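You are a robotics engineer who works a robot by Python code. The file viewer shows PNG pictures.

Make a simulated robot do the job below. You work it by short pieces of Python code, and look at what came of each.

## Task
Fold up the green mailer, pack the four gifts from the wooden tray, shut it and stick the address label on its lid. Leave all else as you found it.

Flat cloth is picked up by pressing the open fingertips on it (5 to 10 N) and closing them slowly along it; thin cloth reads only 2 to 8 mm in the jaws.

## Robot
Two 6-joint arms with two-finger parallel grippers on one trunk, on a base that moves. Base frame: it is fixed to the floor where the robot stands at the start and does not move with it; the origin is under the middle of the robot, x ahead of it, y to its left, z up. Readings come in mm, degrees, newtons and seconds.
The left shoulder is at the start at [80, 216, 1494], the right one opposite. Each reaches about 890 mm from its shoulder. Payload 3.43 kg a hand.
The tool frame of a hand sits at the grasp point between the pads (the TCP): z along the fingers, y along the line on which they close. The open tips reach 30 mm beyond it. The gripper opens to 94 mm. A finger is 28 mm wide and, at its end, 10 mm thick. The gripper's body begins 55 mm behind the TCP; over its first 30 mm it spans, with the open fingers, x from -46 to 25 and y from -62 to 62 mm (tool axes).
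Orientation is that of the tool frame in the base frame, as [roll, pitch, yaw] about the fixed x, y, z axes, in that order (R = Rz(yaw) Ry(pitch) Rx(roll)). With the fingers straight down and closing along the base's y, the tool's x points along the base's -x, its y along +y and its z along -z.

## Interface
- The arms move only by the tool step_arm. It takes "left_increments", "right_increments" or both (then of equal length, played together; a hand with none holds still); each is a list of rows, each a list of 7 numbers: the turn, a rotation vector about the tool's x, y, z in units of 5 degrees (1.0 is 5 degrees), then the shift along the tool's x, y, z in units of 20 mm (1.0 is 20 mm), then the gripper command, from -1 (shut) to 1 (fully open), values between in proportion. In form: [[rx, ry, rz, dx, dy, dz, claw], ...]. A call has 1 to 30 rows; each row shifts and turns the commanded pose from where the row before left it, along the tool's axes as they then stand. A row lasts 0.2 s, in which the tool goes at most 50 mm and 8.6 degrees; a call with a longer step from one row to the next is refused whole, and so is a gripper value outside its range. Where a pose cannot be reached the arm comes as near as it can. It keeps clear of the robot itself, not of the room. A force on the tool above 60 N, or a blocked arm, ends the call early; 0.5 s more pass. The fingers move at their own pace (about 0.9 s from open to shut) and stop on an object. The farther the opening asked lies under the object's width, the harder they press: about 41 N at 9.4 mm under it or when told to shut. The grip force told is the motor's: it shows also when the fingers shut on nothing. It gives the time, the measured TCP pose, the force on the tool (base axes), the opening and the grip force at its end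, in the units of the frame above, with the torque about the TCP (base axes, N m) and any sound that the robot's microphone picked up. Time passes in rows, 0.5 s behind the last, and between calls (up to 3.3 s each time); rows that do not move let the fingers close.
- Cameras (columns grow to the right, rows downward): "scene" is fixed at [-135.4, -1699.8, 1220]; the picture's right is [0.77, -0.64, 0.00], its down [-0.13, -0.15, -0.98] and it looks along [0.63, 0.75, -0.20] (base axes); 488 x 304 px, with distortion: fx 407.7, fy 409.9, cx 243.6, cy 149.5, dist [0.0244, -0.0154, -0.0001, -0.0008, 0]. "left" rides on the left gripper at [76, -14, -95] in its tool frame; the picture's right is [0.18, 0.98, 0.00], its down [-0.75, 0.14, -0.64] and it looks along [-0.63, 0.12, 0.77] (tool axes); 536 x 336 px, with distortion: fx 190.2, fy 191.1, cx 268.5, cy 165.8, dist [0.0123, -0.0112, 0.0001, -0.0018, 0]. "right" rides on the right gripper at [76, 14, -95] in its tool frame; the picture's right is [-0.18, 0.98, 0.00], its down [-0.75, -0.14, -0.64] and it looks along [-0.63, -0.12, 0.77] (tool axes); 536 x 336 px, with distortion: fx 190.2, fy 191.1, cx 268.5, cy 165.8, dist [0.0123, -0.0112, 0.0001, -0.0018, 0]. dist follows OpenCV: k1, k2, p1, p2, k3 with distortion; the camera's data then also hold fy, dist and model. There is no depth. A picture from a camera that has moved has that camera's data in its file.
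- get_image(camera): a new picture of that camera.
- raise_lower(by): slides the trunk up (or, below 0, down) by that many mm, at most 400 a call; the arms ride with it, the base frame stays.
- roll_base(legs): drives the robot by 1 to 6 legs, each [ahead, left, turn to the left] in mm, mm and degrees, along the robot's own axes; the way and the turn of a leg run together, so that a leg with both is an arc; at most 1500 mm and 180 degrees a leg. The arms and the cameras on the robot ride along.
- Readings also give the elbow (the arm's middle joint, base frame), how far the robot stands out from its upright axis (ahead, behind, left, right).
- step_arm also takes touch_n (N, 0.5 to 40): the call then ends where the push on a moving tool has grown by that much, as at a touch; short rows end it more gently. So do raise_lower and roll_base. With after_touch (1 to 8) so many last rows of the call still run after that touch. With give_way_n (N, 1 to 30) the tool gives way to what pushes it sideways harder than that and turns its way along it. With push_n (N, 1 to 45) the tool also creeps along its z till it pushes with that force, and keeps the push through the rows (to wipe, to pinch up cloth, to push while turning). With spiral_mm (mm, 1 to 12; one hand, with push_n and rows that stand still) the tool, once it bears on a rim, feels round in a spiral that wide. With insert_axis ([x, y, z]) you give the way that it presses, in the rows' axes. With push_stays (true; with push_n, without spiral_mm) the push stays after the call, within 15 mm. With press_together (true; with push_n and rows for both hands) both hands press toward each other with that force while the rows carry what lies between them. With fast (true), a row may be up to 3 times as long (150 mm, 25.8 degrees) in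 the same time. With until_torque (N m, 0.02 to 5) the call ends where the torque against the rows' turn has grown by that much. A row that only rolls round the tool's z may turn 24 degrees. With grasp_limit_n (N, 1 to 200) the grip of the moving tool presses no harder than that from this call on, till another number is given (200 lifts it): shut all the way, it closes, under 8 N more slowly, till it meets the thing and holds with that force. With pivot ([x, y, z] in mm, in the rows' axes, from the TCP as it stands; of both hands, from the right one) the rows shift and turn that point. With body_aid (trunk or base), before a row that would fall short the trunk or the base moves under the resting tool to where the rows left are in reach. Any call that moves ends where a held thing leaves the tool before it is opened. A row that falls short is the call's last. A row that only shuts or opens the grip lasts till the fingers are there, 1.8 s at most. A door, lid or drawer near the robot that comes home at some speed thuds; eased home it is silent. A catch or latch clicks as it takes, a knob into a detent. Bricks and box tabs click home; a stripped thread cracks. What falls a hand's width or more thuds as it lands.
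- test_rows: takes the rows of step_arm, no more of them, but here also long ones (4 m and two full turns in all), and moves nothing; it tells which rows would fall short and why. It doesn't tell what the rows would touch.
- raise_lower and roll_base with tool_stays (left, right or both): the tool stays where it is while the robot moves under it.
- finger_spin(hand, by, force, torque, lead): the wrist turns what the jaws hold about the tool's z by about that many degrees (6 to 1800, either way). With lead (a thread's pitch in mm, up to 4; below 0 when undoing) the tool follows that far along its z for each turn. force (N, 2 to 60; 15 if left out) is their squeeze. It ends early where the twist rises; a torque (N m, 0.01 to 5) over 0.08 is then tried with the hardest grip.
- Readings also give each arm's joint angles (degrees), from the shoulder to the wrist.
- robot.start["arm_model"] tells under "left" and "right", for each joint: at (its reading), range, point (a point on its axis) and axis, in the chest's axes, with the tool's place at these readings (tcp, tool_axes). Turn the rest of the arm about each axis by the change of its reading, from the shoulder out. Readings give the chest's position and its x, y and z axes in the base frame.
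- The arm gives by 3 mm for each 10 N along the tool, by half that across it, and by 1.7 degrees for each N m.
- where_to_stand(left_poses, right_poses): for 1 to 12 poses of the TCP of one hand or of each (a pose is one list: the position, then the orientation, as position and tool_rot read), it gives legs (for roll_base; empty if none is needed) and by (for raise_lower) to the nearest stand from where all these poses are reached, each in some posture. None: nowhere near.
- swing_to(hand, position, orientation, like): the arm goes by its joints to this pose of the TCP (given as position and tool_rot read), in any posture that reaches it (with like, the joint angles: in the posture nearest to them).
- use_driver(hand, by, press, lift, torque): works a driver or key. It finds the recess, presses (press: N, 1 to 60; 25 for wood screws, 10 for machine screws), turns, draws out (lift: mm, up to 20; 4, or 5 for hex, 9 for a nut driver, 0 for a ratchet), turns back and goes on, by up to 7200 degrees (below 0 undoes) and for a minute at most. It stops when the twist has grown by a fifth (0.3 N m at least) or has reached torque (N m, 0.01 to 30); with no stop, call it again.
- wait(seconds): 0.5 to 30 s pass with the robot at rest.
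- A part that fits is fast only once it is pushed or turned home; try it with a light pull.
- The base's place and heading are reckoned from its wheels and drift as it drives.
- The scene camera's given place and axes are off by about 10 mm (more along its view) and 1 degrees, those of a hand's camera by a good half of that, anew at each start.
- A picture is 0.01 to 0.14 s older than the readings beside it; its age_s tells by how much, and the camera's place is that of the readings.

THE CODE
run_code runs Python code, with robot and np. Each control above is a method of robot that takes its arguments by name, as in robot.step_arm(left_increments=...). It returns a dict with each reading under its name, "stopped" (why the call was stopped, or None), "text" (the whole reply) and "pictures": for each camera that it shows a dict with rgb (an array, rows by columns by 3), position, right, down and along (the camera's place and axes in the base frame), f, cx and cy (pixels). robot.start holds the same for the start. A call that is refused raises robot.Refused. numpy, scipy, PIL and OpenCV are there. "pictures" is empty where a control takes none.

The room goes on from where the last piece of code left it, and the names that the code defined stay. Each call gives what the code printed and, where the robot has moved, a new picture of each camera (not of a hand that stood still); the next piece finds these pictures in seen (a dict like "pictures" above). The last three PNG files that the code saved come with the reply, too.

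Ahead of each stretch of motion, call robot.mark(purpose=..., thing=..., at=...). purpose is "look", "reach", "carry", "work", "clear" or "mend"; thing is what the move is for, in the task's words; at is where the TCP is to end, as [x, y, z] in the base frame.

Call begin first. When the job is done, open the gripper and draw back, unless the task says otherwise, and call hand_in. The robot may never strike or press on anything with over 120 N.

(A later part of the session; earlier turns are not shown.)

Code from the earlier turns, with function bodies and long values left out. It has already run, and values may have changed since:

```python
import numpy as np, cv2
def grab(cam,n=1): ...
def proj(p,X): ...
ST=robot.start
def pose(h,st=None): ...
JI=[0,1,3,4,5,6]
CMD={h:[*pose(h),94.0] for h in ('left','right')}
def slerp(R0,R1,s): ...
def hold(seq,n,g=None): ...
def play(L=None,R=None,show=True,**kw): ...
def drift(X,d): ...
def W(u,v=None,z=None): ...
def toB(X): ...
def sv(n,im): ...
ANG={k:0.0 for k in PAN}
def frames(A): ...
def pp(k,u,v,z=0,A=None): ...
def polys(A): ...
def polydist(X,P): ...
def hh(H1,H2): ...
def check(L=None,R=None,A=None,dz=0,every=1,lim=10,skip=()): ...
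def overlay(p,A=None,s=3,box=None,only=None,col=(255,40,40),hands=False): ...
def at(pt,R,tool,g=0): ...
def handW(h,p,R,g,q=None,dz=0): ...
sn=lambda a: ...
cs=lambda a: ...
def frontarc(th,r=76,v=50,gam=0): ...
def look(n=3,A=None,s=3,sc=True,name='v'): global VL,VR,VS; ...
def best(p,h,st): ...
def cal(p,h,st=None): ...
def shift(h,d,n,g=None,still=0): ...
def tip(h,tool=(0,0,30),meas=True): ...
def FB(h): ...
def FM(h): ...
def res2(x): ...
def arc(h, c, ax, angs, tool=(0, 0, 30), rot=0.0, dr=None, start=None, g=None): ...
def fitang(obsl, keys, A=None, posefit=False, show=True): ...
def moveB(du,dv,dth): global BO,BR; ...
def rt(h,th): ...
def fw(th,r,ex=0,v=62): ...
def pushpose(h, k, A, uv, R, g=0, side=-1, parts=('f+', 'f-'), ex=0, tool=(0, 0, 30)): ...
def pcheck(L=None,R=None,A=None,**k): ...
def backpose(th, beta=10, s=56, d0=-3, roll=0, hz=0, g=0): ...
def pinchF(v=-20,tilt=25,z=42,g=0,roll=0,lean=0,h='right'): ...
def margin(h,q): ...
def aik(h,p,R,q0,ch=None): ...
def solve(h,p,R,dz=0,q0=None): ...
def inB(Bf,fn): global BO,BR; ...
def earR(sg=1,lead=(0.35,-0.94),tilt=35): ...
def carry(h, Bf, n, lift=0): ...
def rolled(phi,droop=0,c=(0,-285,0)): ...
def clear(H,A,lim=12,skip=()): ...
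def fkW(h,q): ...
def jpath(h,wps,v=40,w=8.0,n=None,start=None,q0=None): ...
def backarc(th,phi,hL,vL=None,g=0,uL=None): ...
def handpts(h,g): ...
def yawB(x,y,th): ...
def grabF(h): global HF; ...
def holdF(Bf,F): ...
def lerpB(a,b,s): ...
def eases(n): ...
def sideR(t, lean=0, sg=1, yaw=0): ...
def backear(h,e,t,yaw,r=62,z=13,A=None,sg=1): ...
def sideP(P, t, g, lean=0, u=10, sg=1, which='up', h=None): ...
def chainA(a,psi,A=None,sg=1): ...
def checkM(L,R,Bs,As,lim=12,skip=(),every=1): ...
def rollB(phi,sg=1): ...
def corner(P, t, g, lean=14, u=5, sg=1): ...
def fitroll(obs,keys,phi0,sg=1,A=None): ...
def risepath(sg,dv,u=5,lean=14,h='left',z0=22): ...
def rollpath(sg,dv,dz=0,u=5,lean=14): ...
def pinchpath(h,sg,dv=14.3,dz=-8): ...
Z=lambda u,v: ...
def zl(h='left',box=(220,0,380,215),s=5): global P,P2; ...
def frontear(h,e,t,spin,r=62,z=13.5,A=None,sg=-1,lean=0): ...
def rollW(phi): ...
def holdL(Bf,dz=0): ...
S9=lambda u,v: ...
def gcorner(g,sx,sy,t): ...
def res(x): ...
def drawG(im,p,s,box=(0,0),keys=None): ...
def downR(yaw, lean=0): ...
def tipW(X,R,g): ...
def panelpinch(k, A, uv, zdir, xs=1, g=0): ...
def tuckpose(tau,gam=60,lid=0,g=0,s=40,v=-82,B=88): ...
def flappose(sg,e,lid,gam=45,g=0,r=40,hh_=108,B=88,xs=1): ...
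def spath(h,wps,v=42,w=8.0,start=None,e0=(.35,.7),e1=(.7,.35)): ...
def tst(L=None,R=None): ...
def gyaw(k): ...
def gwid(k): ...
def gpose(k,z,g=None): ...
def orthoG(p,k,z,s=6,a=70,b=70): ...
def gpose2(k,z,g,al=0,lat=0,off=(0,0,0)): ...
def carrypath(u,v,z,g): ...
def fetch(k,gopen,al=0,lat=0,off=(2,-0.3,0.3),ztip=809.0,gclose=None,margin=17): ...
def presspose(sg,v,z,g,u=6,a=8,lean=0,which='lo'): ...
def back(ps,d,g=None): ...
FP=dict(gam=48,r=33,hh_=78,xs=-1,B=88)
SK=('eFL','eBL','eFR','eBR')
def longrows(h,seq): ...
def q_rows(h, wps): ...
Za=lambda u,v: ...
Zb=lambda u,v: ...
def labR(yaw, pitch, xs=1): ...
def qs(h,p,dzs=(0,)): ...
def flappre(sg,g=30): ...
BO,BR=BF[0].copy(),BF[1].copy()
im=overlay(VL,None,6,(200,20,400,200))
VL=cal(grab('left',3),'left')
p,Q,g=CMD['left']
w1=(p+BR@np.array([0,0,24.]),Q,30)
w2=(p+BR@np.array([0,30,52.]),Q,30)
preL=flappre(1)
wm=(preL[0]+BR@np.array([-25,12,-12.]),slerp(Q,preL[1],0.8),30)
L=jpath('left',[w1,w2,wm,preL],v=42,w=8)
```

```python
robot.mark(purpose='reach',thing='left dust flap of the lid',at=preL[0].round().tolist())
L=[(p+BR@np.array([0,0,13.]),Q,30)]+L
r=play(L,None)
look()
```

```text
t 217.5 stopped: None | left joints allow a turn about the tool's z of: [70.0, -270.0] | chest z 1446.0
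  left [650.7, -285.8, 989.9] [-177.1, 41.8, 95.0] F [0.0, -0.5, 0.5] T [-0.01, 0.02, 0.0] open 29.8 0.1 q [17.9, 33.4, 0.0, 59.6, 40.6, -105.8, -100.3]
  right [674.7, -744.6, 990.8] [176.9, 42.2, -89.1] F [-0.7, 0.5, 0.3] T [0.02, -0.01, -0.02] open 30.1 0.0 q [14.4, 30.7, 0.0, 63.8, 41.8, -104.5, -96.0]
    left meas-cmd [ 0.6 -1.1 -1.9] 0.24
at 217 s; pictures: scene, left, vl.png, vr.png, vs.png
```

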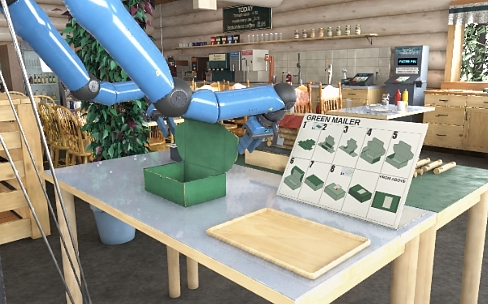

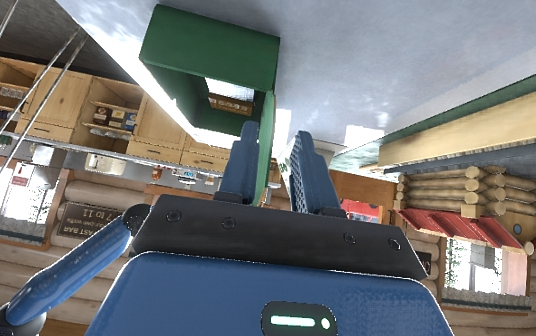

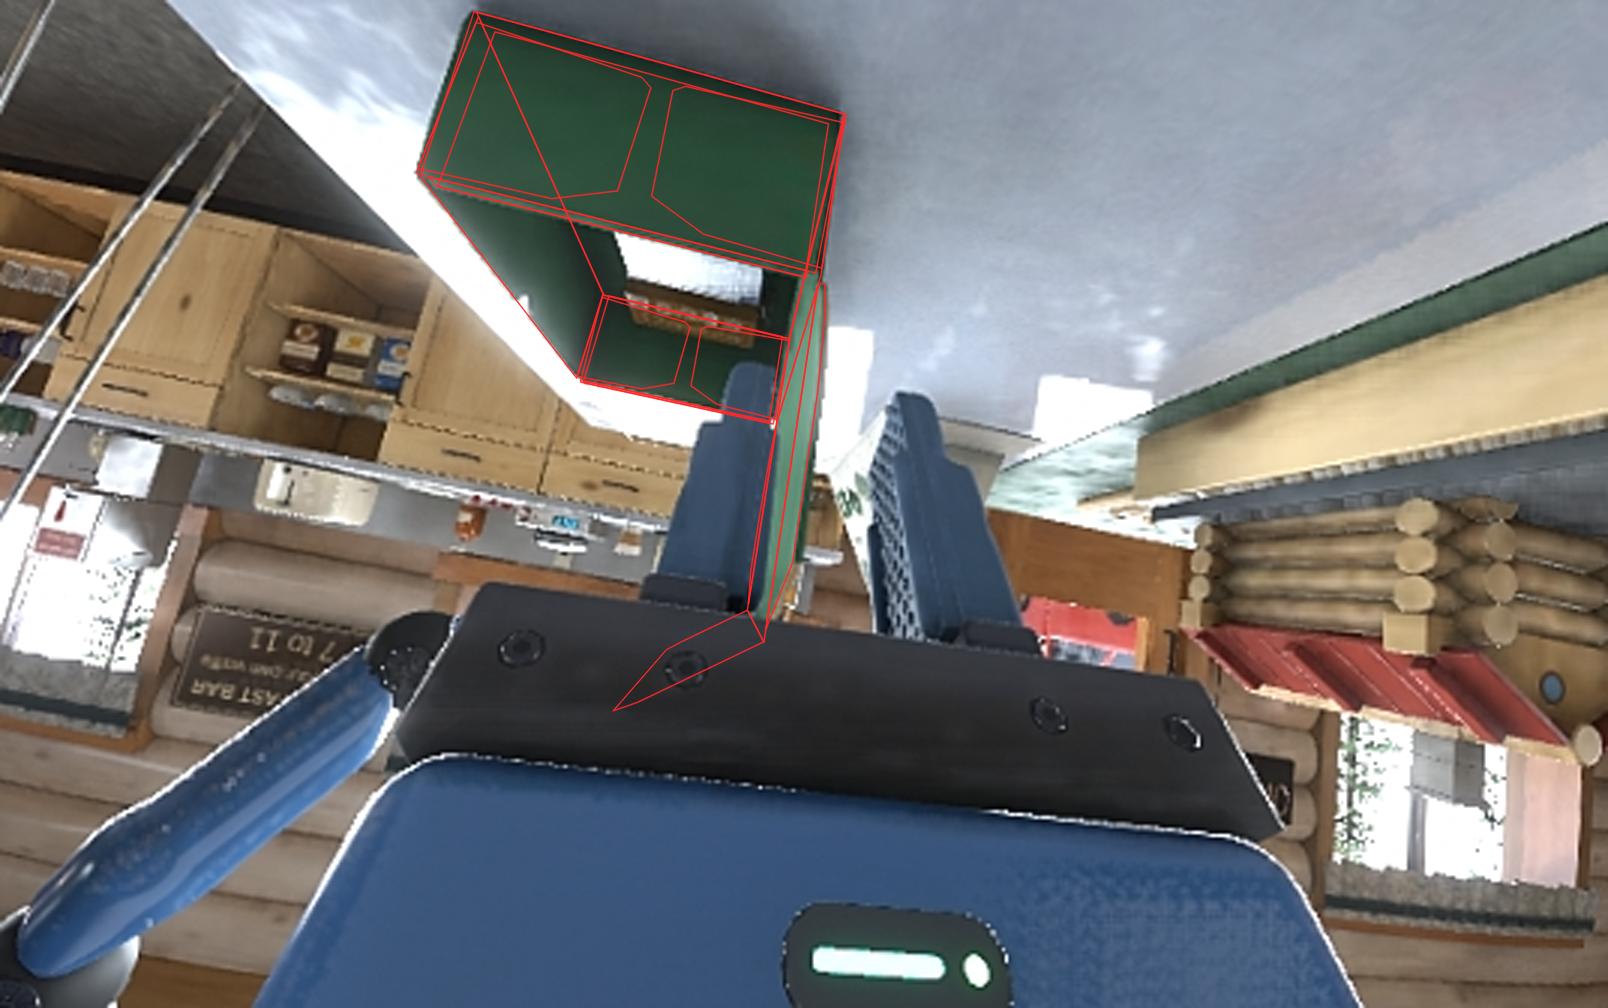

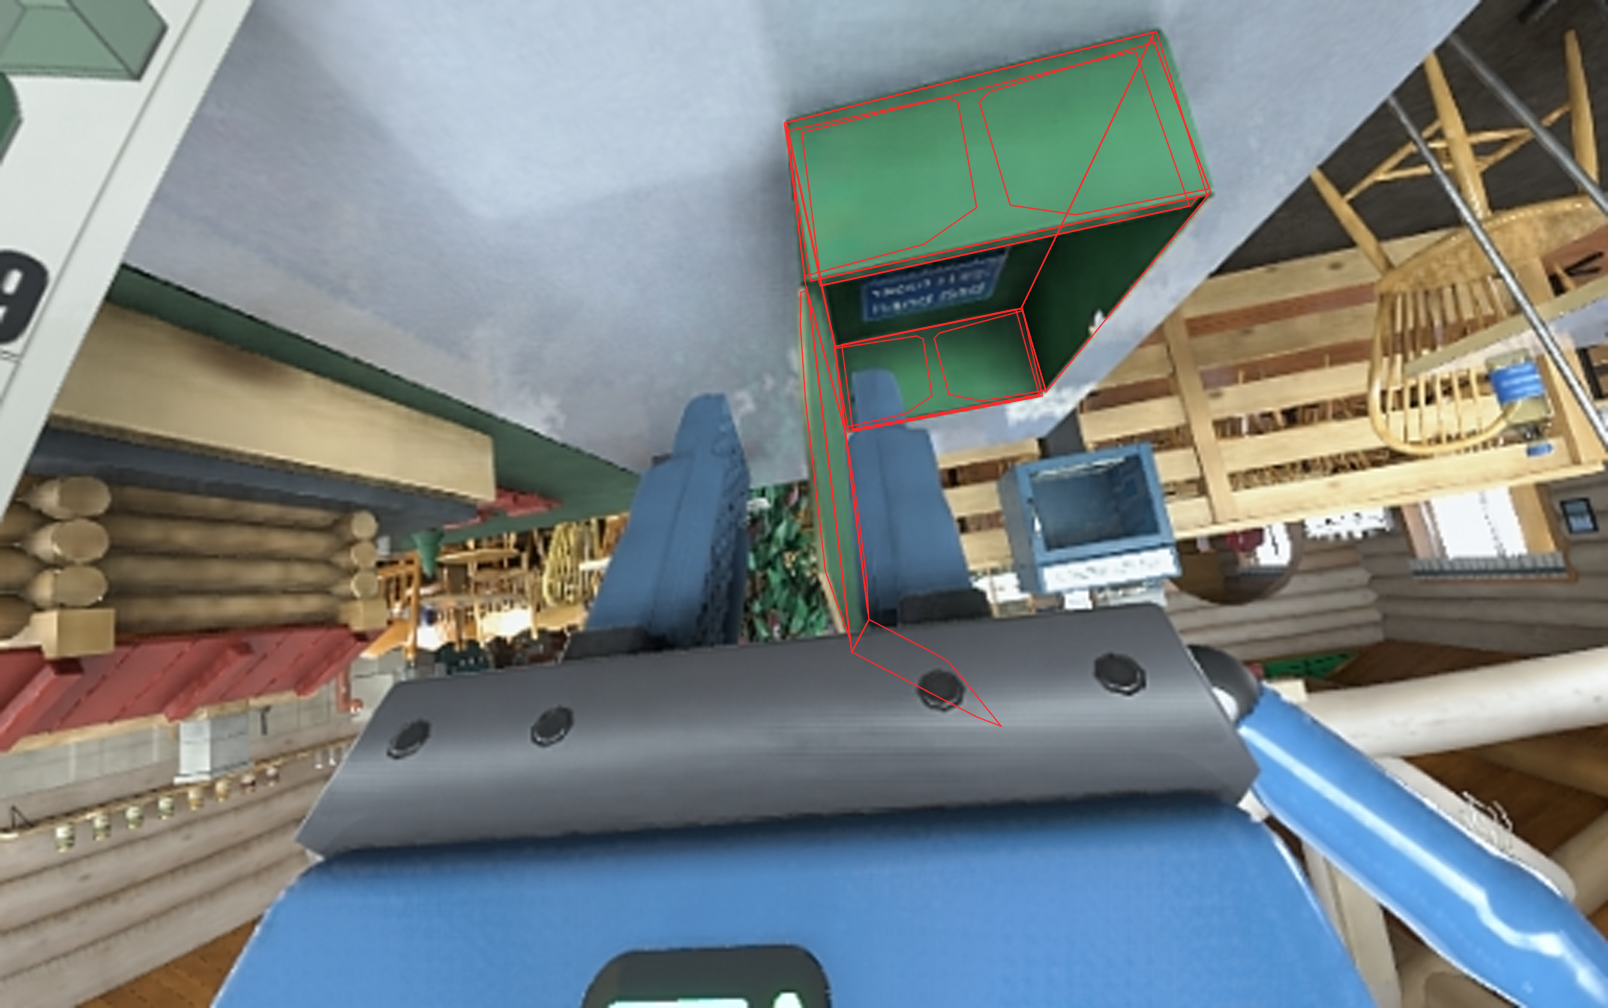

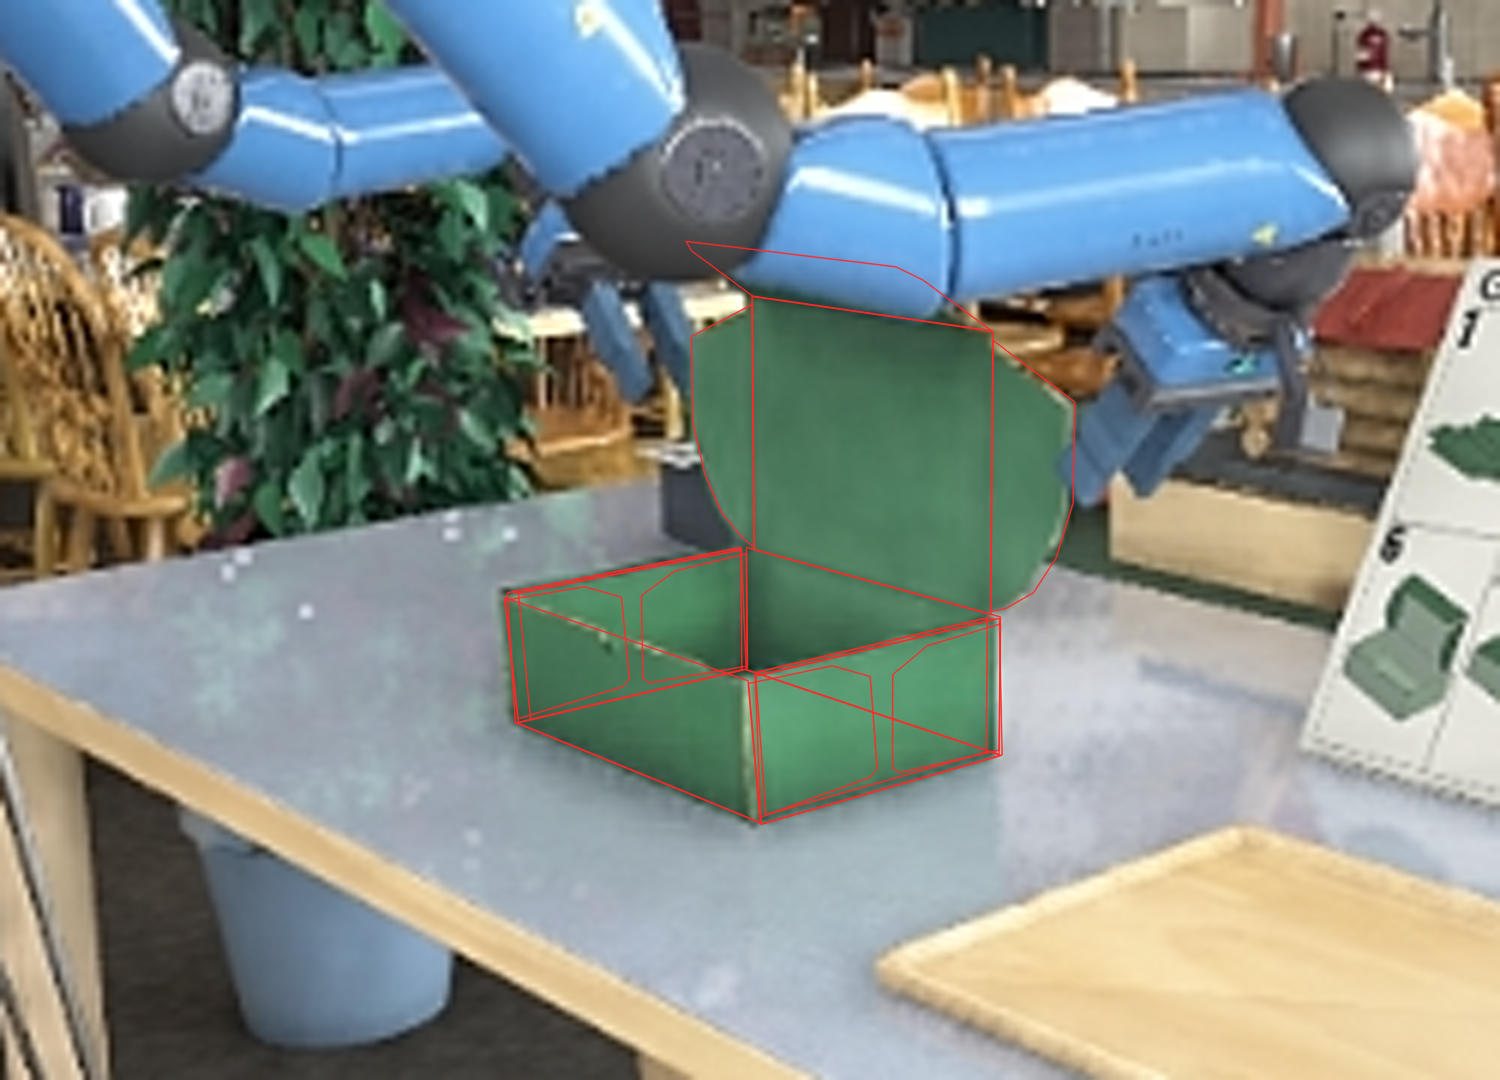

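```python
ANG['tuck']=57
GL=flappose(1,0,0,g=30,**FP); GR=flappose(-1,0,0,g=30,**FP)
L1=spath('left',[GL],v=30); R1=spath('right',[GR],v=30)
nB=13; sB=eases(nB)
EL=[(93*s_,4*s_) for s_ in sB]+[(93,4+41*s_) for s_ in eases(8)]
L2=[flappose(1,e,l,g=0,**FP) for e,l in EL]; R2=[flappose(-1,e,l,g=0,**FP) for e,l in EL]
As=[ANG]*len(L1)+[{**ANG,'dL':e,'dR':e,'lid':l,'B':88} for e,l in EL]
check(L1+L2,R1+R2,As,lim=22,skip=tuple(SK)+(('f+','dL'),('f-','dL'),('f+','dR'),('f-','dR')))
print(len(L1),len(L2),tst(L1+L2,R1+R2))
```

```text
0  l q[17, 33, 61, 41, -106, -100] {} r q[13, 30, 65, 42, -104, -95] {} hh 383.2
1  l q[16, 32, 62, 41, -105, -99] {} r q[12, 30, 65, 42, -103, -94] {} hh 355.2
2  l q[14, 31, 63, 41, -103, -97] {} r q[10, 29, 66, 42, -101, -93] {} hh 315.2
3  l q[13, 30, 63, 42, -102, -96] {} r q[8, 28, 66, 42, -100, -92] {} hh 287.2
4  l q[12, 30, 63, 42, -102, -95] {} r q[7, 28, 66, 42, -100, -91] {} hh 273.2
5  l q[12, 27, 68, 42, -101, -92] {'f+:lid': 21.5, 'f-:lid': 21.5} r q[8, 26, 70, 42, -98, -87] {'f+:lid': 21.5, 'f-:lid': 21.5} hh 271.7
6  l q[12, 22, 76, 42, -98, -84] {'f+:lid': 21.5, 'f-:lid': 21.5} r q[8, 21, 78, 42, -95, -80] {'f+:lid': 21.5, 'f-:lid': 21.5} hh 268.2
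7  l q[12, 18, 83, 41, -94, -77] {'f+:lid': 21.5, 'f-:lid': 21.5} r q[7, 16, 85, 41, -91, -73] {'f+:lid': 21.5, 'f-:lid': 21.5} hh 264.0
8  l q[12, 13, 89, 40, -90, -70] {'f+:lid': 21.5, 'f-:lid': 21.5} r q[6, 12, 91, 39, -87, -65] {'f+:lid': 21.5, 'f-:lid': 21.5} hh 259.1
9  l q[10, 9, 94, 38, -85, -63] {'f+:lid': 21.5, 'f-:lid': 21.5} r q[5, 8, 96, 36, -82, -58] {'f+:lid': 21.5, 'f-:lid': 21.5} hh 253.6
10  l q[9, 5, 99, 34, -80, -55] {'f+:lid': 21.5, 'f-:lid': 21.5} r q[3, 5, 100, 32, -77, -49] {'f+:lid': 21.5, 'f-:lid': 21.5} hh 247.7
11  l q[6, 2, 103, 30, -75, -46] {'f+:lid': 21.5, 'f-:lid': 21.5} r q[0, 2, 103, 27, -72, -40] {'f+:lid': 21.5, 'f-:lid': 21.5} hh 241.4
12  l q[3, -1, 106, 24, -70, -36] {'f+:lid': 21.5, 'f-:lid': 21.5} r q[-4, -1, 106, 20, -68, -30] {'f+:lid': 21.5, 'f-:lid': 21.5} hh 226.9
13  l q[-1, -3, 108, 17, -66, -25] {'f+:lid': 21.5, 'f-:lid': 21.5, 'body:tuck': 21.3} r q[-8, -3, 108, 12, -64, -18] {'f+:lid': 21.5, 'f-:lid': 21.5, 'body:tuck': 21.3} hh 204.1
14  l q[-5, -4, 109, 9, -63, -13] {'f+:lid': 21.5, 'f-:lid': 21.5, 'body:tuck': 18.6} r q[-12, -4, 109, 3, -62, -5] {'f+:lid': 21.5, 'f-:lid': 21.5, 'body:tuck': 18.6} hh 181.9
15  l q[-9, -5, 110, -1, -61, 1] {'f+:lid': 21.5, 'f-:lid': 21.5, 'body:tuck': 16.0} r q[-17, -4, 108, -6, -62, 9] {'f+:lid': 21.5, 'f-:lid': 21.5, 'body:tuck': 16.0} hh 160.4
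16  l q[-14, -5, 109, -10, -62, 14] {'f+:lid': 21.5, 'f-:lid': 21.5, 'body:tuck': 13.5} r q[-21, -3, 107, -15, -63, 22] {'f+:lid': 21.5, 'f-:lid': 21.5, 'body:tuck': 13.5} hh 140.2
17  l q[-16, -4, 109, -15, -63, 21] {'f+:lid': 21.5, 'f-:lid': 20.9, 'body:tuck': 12.5} r q[-23, -2, 107, -20, -65, 28] {'f+:lid': 20.9, 'f-:lid': 21.5, 'body:tuck': 12.5} hh 123.3
18  l q[-17, -6, 109, -17, -58, 23] {'f+:lid': 21.5, 'f-:lid': 20.9, 'body:tuck': 12.5} r q[-24, -4, 107, -22, -61, 31] {'f+:lid': 20.9, 'f-:lid': 21.5, 'body:tuck': 12.5} hh 123.3
19  l q[-18, -10, 108, -22, -49, 28] {'f+:lid': 21.5, 'f-:lid': 20.9, 'body:tuck': 12.5} r q[-26, -8, 106, -28, -53, 37] {'f+:lid': 20.9, 'f-:lid': 21.5, 'body:tuck': 12.5} hh 123.3
20  l q[-19, -13, 107, -29, -41, 36] {'f+:lid': 21.5, 'f-:lid': 20.9, 'body:tuck': 12.5} r q[-27, -11, 104, -37, -45, 45] {'f+:lid': 20.9, 'f-:lid': 21.5, 'body:tuck': 12.5} hh 123.3
21  l q[-21, -15, 104, -41, -32, 48] {'f+:lid': 21.5, 'f-:lid': 20.9, 'body:tuck': 12.5} r q[-29, -13, 101, -49, -39, 58] {'f+:lid': 20.9, 'f-:lid': 21.5, 'body:tuck': 12.5} hh 123.3
22  l q[-22, -17, 99, -60, -26, 67] {'f+:lid': 21.5, 'f-:lid': 20.9, 'body:tuck': 12.5} r q[-31, -14, 97, -65, -34, 74] {'f+:lid': 20.9, 'f-:lid': 21.5, 'body:tuck': 12.5} hh 123.3
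23  l q[-23, -17, 94, -85, -24, 93] {'f+:lid': 21.5, 'f-:lid': 20.9, 'body:tuck': 12.5} r q[-32, -14, 92, -84, -33, 93] {'f+:lid': 20.9, 'f-:lid': 21.5, 'body:tuck': 12.5} hh 123.3
24  l q[-24, -16, 87, -110, -27, 118] {'f+:lid': 21.5, 'f-:lid': 20.9, 'body:tuck': 12.5} r q[-33, -13, 85, -102, -36, 112] {'f+:lid': 20.9, 'f-:lid': 21.5, 'body:tuck': 12.5} hh 123.3
25  l q[-24, -16, 84, -120, -30, 128] {'f+:lid': 21.5, 'f+:Lo': 19.3, 'f+:Li': 19.2, 'f-:lid': 20.9, 'f-:Li': 20.7, 'body:F': 17.9, 'body:tuck': 12.5, 'body:Lo': 15.5, 'body:Li': 16.1} r q[-34, -13, 81, -110, -38, 121] {'f+:lid': 20.9, 'f+:Ri': 20.7, 'f-:lid': 21.5, 'f-:Ro': 19.3, 'f-:Ri': 19.2, 'body:F': 17.9, 'body:tuck': 12.5, 'body:Ro': 15.5, 'body:Ri': 16.1} hh 123.3
every row is in reach
5 21 True
at 217 s; pictures: scene
```

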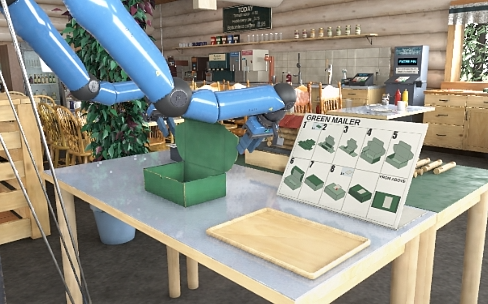

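```python
def Aof(lid,tuck=57,e=89,B=88): return {**ANG,'B':B,'lid':lid,'dL':e,'dR':e,'tuck':tuck}
A45=Aof(45)
def lidpose(lid,h=62,v=-20,lean=0,ex=0,g=0,B=88): return pushpose('right','lid',Aof(lid,B=B),(159.5+h,v),downR(3,lean),g,side=-1,ex=ex)
def tuckpush(lid,tau,s=46,v=5,pitch=45,ex=0,B=88): return pushpose('left','tuck',Aof(lid,tau,B=B),(317+s,v),downR(3,90-pitch),0,side=-1,ex=ex)
eR=R2[-1]; eL=L2[-1]
qR=np.array(ST['right_joint angles'],float); qL=np.array(ST['left_joint angles'],float)
for s_ in R1+R2: qR=solve('right',s_[0],s_[1],0,qR)[0]
for s_ in L1+L2: qL=solve('left',s_[0],s_[1],0,qL)[0]
print(qR.round(),qL.round())
for d in (50,55,60,65,70,75):
    b=back(eR,d,22); q,e=solve('right',b[0],b[1],0,qR); X=toB(handW('right',*b,q,0)['f-']); Y=toB(handW('right',*b,q,0)['f+'])
    P=polys(A45)['dR']
    Z=np.vstack([X,Y]); Z[:,1]=P[:,1].mean()
    print(d,q[JI].round(),e,'side-view gap to flap',polydist(Z,P).min().round(1))
for lid in (45,60,70,92):
    P=lidpose(lid); q,e=solve('right',P[0],P[1],0); print('lid',lid,toB(P[0]+30*P[1][:,2]).round(1),q[JI].round(),e,clear(handW('right',*P,q,0),Aof(lid),30,SK))
for lid,tau in ((58,57),(62,75),(66,95),(68,103),(72,101)):
    P=tuckpush(lid,tau); q,e=solve('left',P[0],P[1],0); H=handW('left',*P,q,0)
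    P2_=lidpose(lid); H2=handW('right',*P2_,solve('right',P2_[0],P2_[1],0)[0],0)
    print('tuck',lid,tau,toB(P[0]+30*P[1][:,2]).round(1),q[JI].round(),e,clear(H,Aof(lid,tau),30,SK),'hh',hh(H,H2),'edge',pp('tuck',384,0,A=Aof(lid,tau)).round(1))
print(list(H.keys()))
```

```text
[ -34.  -13.    0.   81. -110.  -38.  121.] [ -24.  -16.    0.   84. -120.  -30.  128.]
50 [ -42.  -19.   87. -105.  -46.  118.] 0.0 side-view gap to flap -0.7
55 [ -43.  -19.   87. -104.  -47.  117.] 0.0 side-view gap to flap -0.7
60 [ -44.  -20.   88. -104.  -48.  117.] 0.0 side-view gap to flap -0.2
65 [ -45.  -20.   88. -103.  -49.  117.] 0.0 side-view gap to flap 4.4
70 [ -46.  -21.   89. -103.  -50.  117.] 0.0 side-view gap to flap 9.3
75 [ -47.  -21.   89. -102.  -51.  117.] 0.0 side-view gap to flap 14.3
lid 45 [ 49.7 -20.  131.5] [ -24.   28.   72.    0. -101.   24.] 0.0 {'f+:lid': -0.0, 'f-:lid': -0.0}
lid 60 [ 35.7 -20.  118.5] [ -25.   26.   74.    0. -100.   25.] 0.0 {'f+:lid': -0.0, 'f-:lid': -0.0}
lid 70 [ 28.6 -20.  107.6] [-25.  25.  74.   0. -99.  25.] 0.0 {'f+:lid': 0.0, 'f-:lid': -0.0}
lid 92 [ 21.7 -20.   79.6] [-26.  24.  71.   0. -94.  26.] 0.0 {'f+:lid': 0.0, 'f-:lid': 0.0}
tuck 58 57 [-91.7   5.  154.4] [-48. -16. 119. -34. -72.  50.] 0.0 {'f+:tuck': 0.0, 'f-:tuck': 0.0} hh 31.7 edge [-108.5    0.   140.3]
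tuck 62 75 [-86.    5.  125.5] [-47. -16. 113. -34. -68.  52.] 0.0 {'f+:tuck': 0.0, 'f-:tuck': 0.0} hh 49.0 edge [-100.     0.   109.8]
tuck 66 95 [-80.6   5.  107. ] [-46. -15. 109. -35. -64.  53.] 0.0 {'f+:F': 20.5, 'f+:lid': 29.7, 'f+:tuck': 0.0, 'f-:F': 20.5, 'f-:lid': 29.7, 'f-:tuck': 0.0} hh 50.7 edge [-81.8   0.   84.9]
tuck 68 103 [-77.7   5.   99.1] [-46. -15. 108. -35. -63.  53.] 0.0 {'f+:F': 12.0, 'f+:lid': 28.0, 'f+:tuck': -0.0, 'f-:F': 12.0, 'f-:lid': 28.0, 'f-:tuck': -0.0} hh 51.0 edge [-72.9   0.   76.7]
tuck 72 101 [-80.7   5.   88.3] [-46. -15. 106. -35. -62.  55.] 0.0 {'f+:F': 4.7, 'f+:lid': 27.6, 'f+:tuck': -0.0, 'f-:F': 4.7, 'f-:lid': 27.6, 'f-:tuck': -0.0} hh 55.2 edge [-74.7   0.   66.1]
['f+', 'f-', 'body', 'cam', 'wrist', 'arm']
at 217 s; pictures: none, as the robot has not moved
```

```python
bR=back(eR,66,22); bL=back(eL,66,22)
def bpose(u,v,z,Rw,g): return tipW(W(u,v,z),Rw,g)
print(toB(bR[0]+30*bR[1][:,2]))
r1=bpose(-50,-170,135,slerp(eR[1],downR(3,0),0.2),10)
r2=bpose(10,-165,185,slerp(eR[1],downR(3,0),0.7),0)
r3=bpose(50,-75,160,downR(3,0),0)
r4=lidpose(45)
l1=bpose(-70,170,135,slerp(eL[1],downR(3,45),0.3),10)
l2=bpose(-100,130,200,slerp(eL[1],downR(3,45),0.9),0)
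l3=back(tuckpush(58,57),25)
chainL=[L1[-1],L2[4],L2[8],L2[12],L2[15],L2[17],L2[19],eL,eL,eL,eL,eL,eL,bL,l1,l2,l3,tuckpush(62,75),tuckpush(68,103),tuckpush(72,101)]
chainR=[R1[-1],R2[4],R2[8],R2[12],R2[15],R2[17],R2[19],eR,bR,r1,r2,r3,r4,r4,r4,lidpose(52),lidpose(58),lidpose(62),lidpose(68),lidpose(72)]
print(tst(chainL,chainR))
```

```text
[ -59.26 -109.96  118.82]
every row is in reach
True
at 217 s; pictures: scene
```

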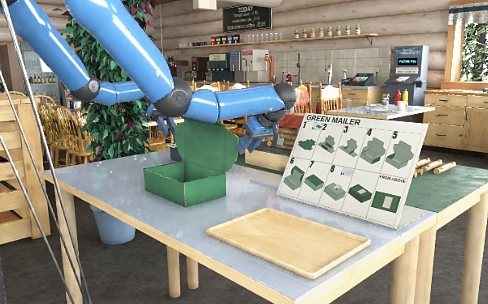

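```python
robot.mark(purpose='reach',thing='both dust flaps of the lid',at=GL[0].round().tolist())
r=play(hold(L1,1,0),hold(R1,1,0))
for h,k in (('left','dL'),('right','dR')):
    Rk,tk=frames({**ANG,'B':88})[k]; print(h,((tip(h)-tk)@Rk).round(1))
look()
```

```text
t 219.8 stopped: None | left joints allow a turn about the tool's z of: [70.0, -260.0] / right joints allow a turn about the tool's z of: [260.0, -80.0] | chest z 1446.1
  left [654.9, -347.9, 979.5] [-177.0, 41.7, 95.1] F [0.5, -0.1, 0.3] T [-0.03, 0.02, 0.01] open 6.3 40.9 q [11.6, 30.0, 0.0, 63.2, 41.3, -101.7, -95.0]
  right [672.1, -681.4, 978.7] [176.9, 42.2, -89.2] F [0.5, -0.4, 0.2] T [0.03, 0.03, 0.0] open 6.3 41.1 q [7.7, 28.4, 0.0, 65.7, 42.3, -99.7, -91.2]
    left meas-cmd [ 1.5 -1.3 -0.3] 0.37
    right meas-cmd [ 1.2 -1.1 -1.1] 0.4
left [237.2 145.7  -1.4]
right [ 236.5 -148.1   -1.1]
at 220 s; pictures: scene, right, left, vl.png, vr.png, vs.png
```

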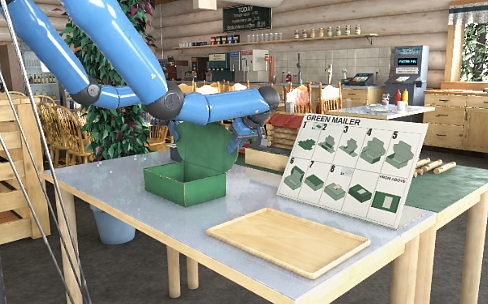

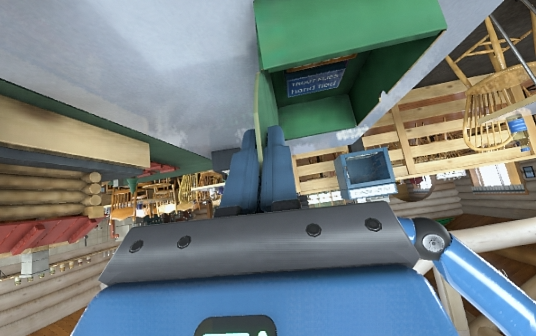

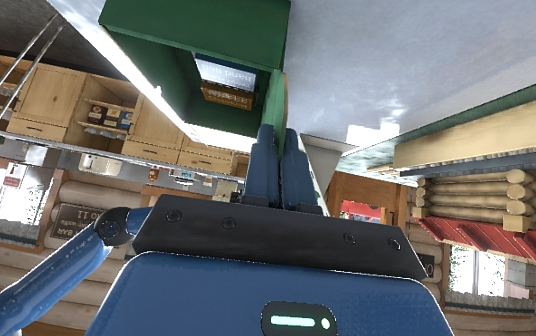

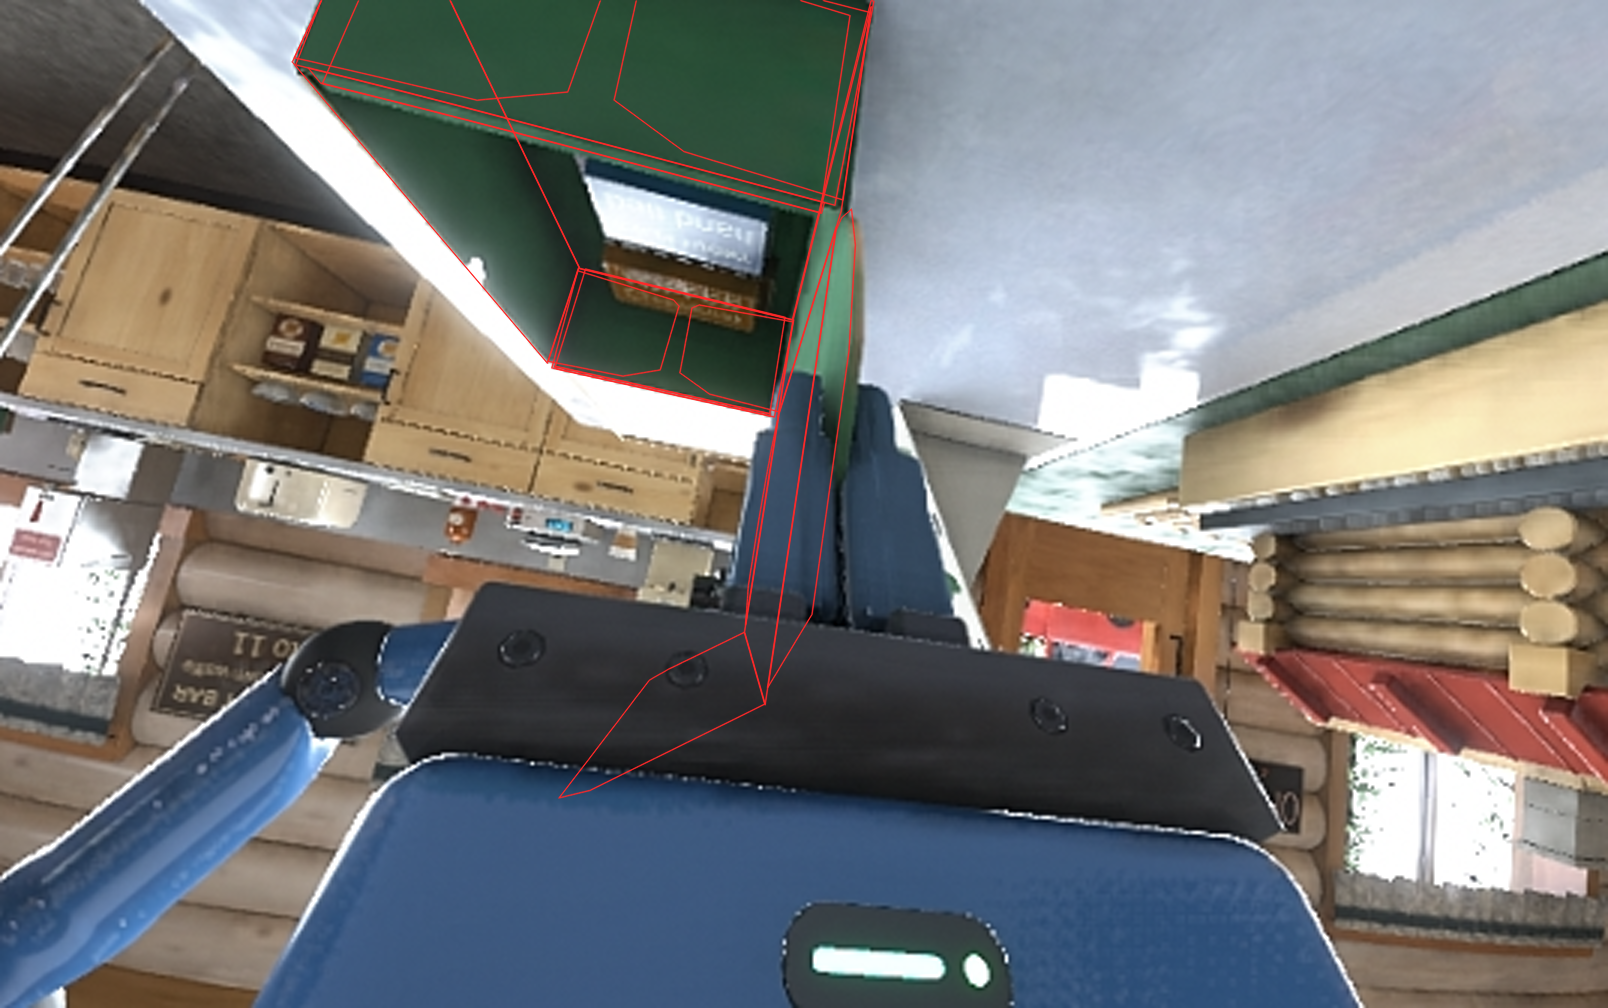

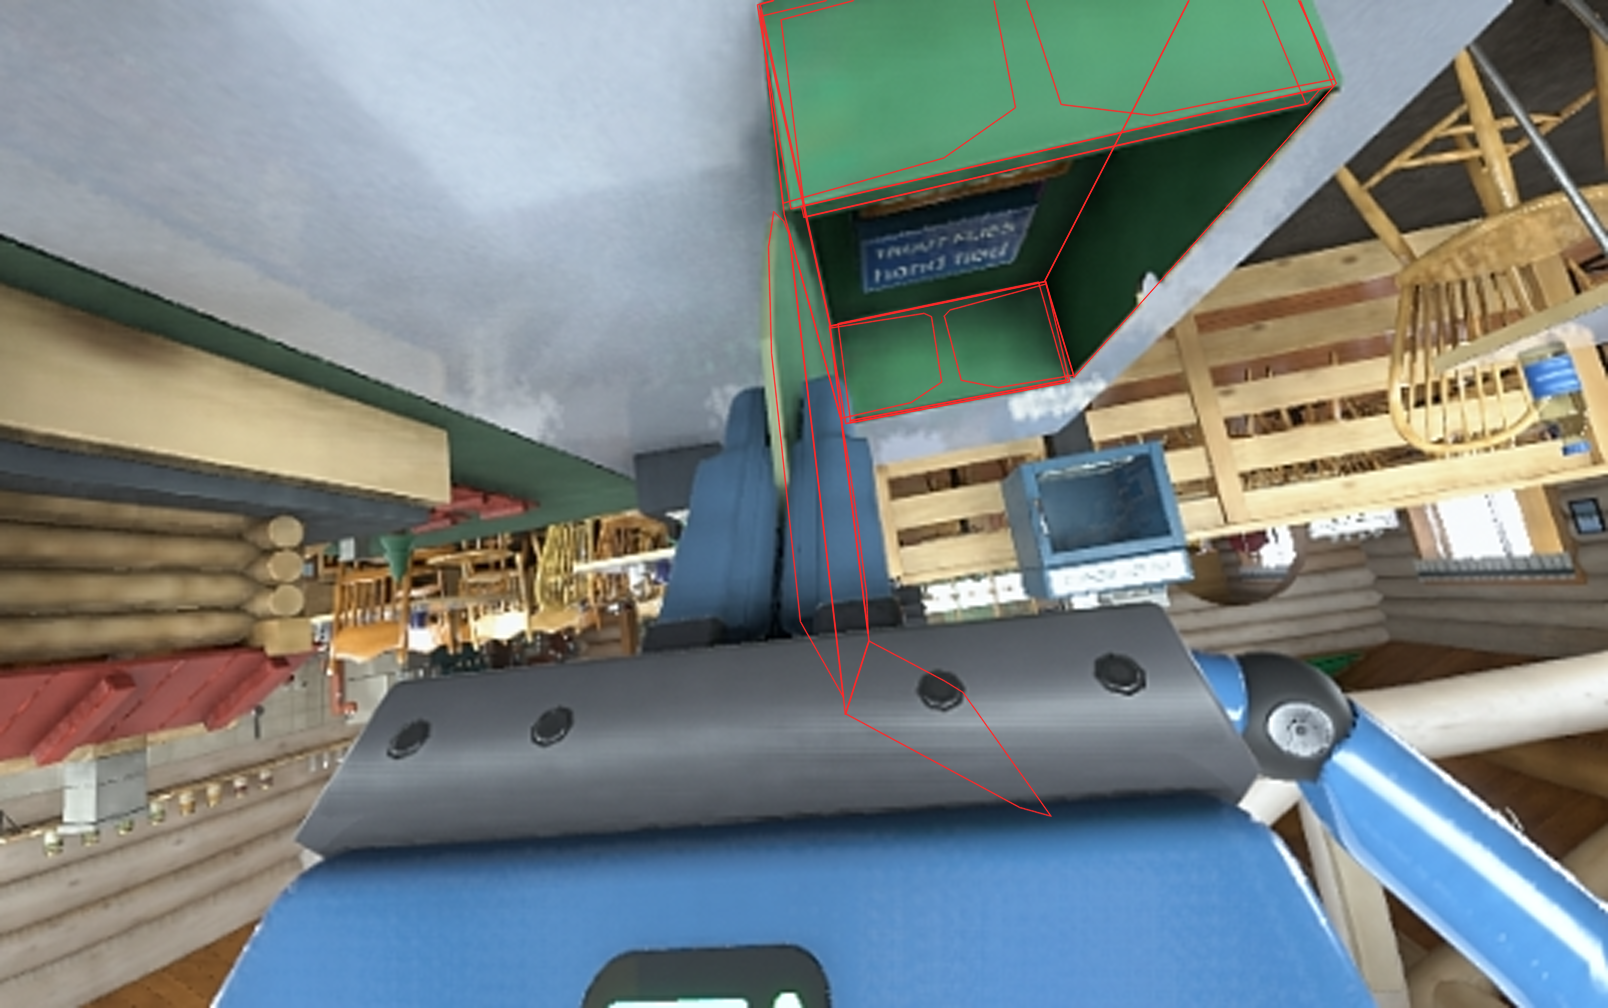

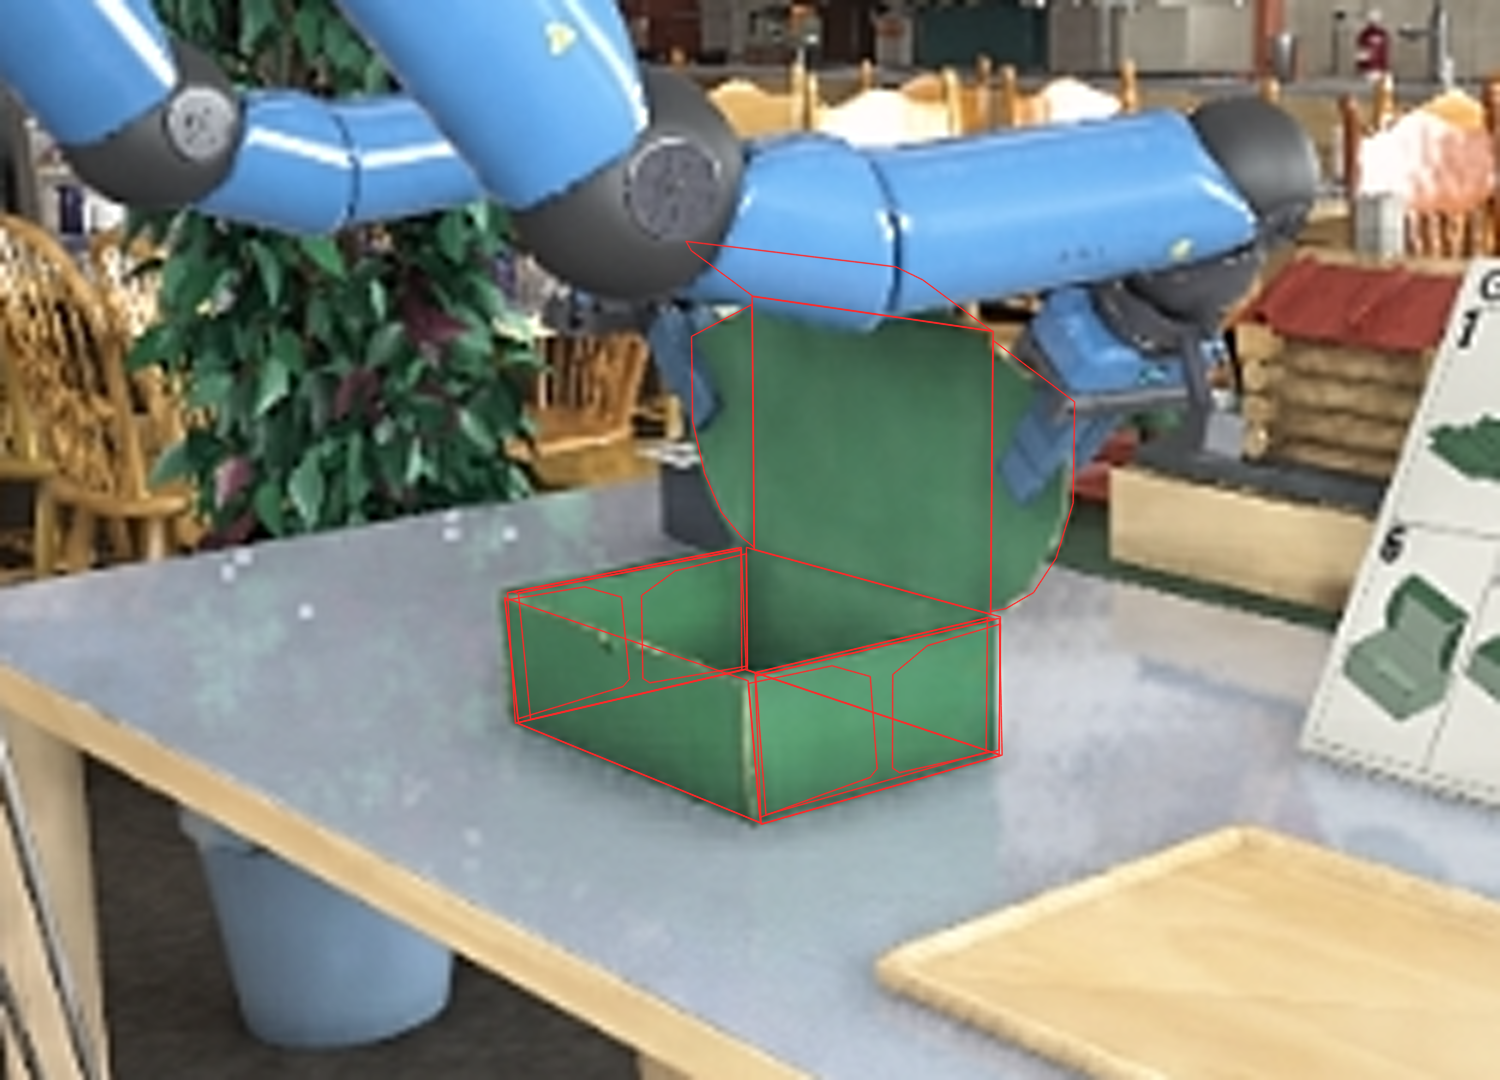

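```python
robot.mark(purpose='work',thing='dust flaps of the lid',at=L2[nB-1][0].round().tolist())
r=play(L2[:nB],R2[:nB])
ANG.update(dL=93,dR=93,lid=4,B=88)
look()
```

```text
t 222.8 stopped: None | left joints allow a turn about the tool's z of: [190.0, -150.0] / right joints allow a turn about the tool's z of: [140.0, -200.0] | chest z 1446.4
  left [597.2, -406.1, 977.9] [179.9, 43.8, -173.9] F [0.5, 1.5, 2.7] T [-0.1, -0.06, -0.03] open 6.3 41.2 q [-16.3, -4.1, 0.0, 108.5, -14.8, -63.0, 21.0]
  right [608.3, -629.1, 978.9] [180.0, 44.2, 179.7] F [-1.2, -1.8, 2.2] T [0.09, -0.12, -0.01] open 6.3 41.3 q [-22.9, -2.4, 0.0, 106.7, -20.0, -64.6, 28.4]
    left meas-cmd [ 0.8 -0.6 -0. ] 0.32
    right meas-cmd [ 0.2 -1.5  1. ] 0.38
at 223 s; pictures: scene, right, left, vl.png, vr.png, vs.png
```

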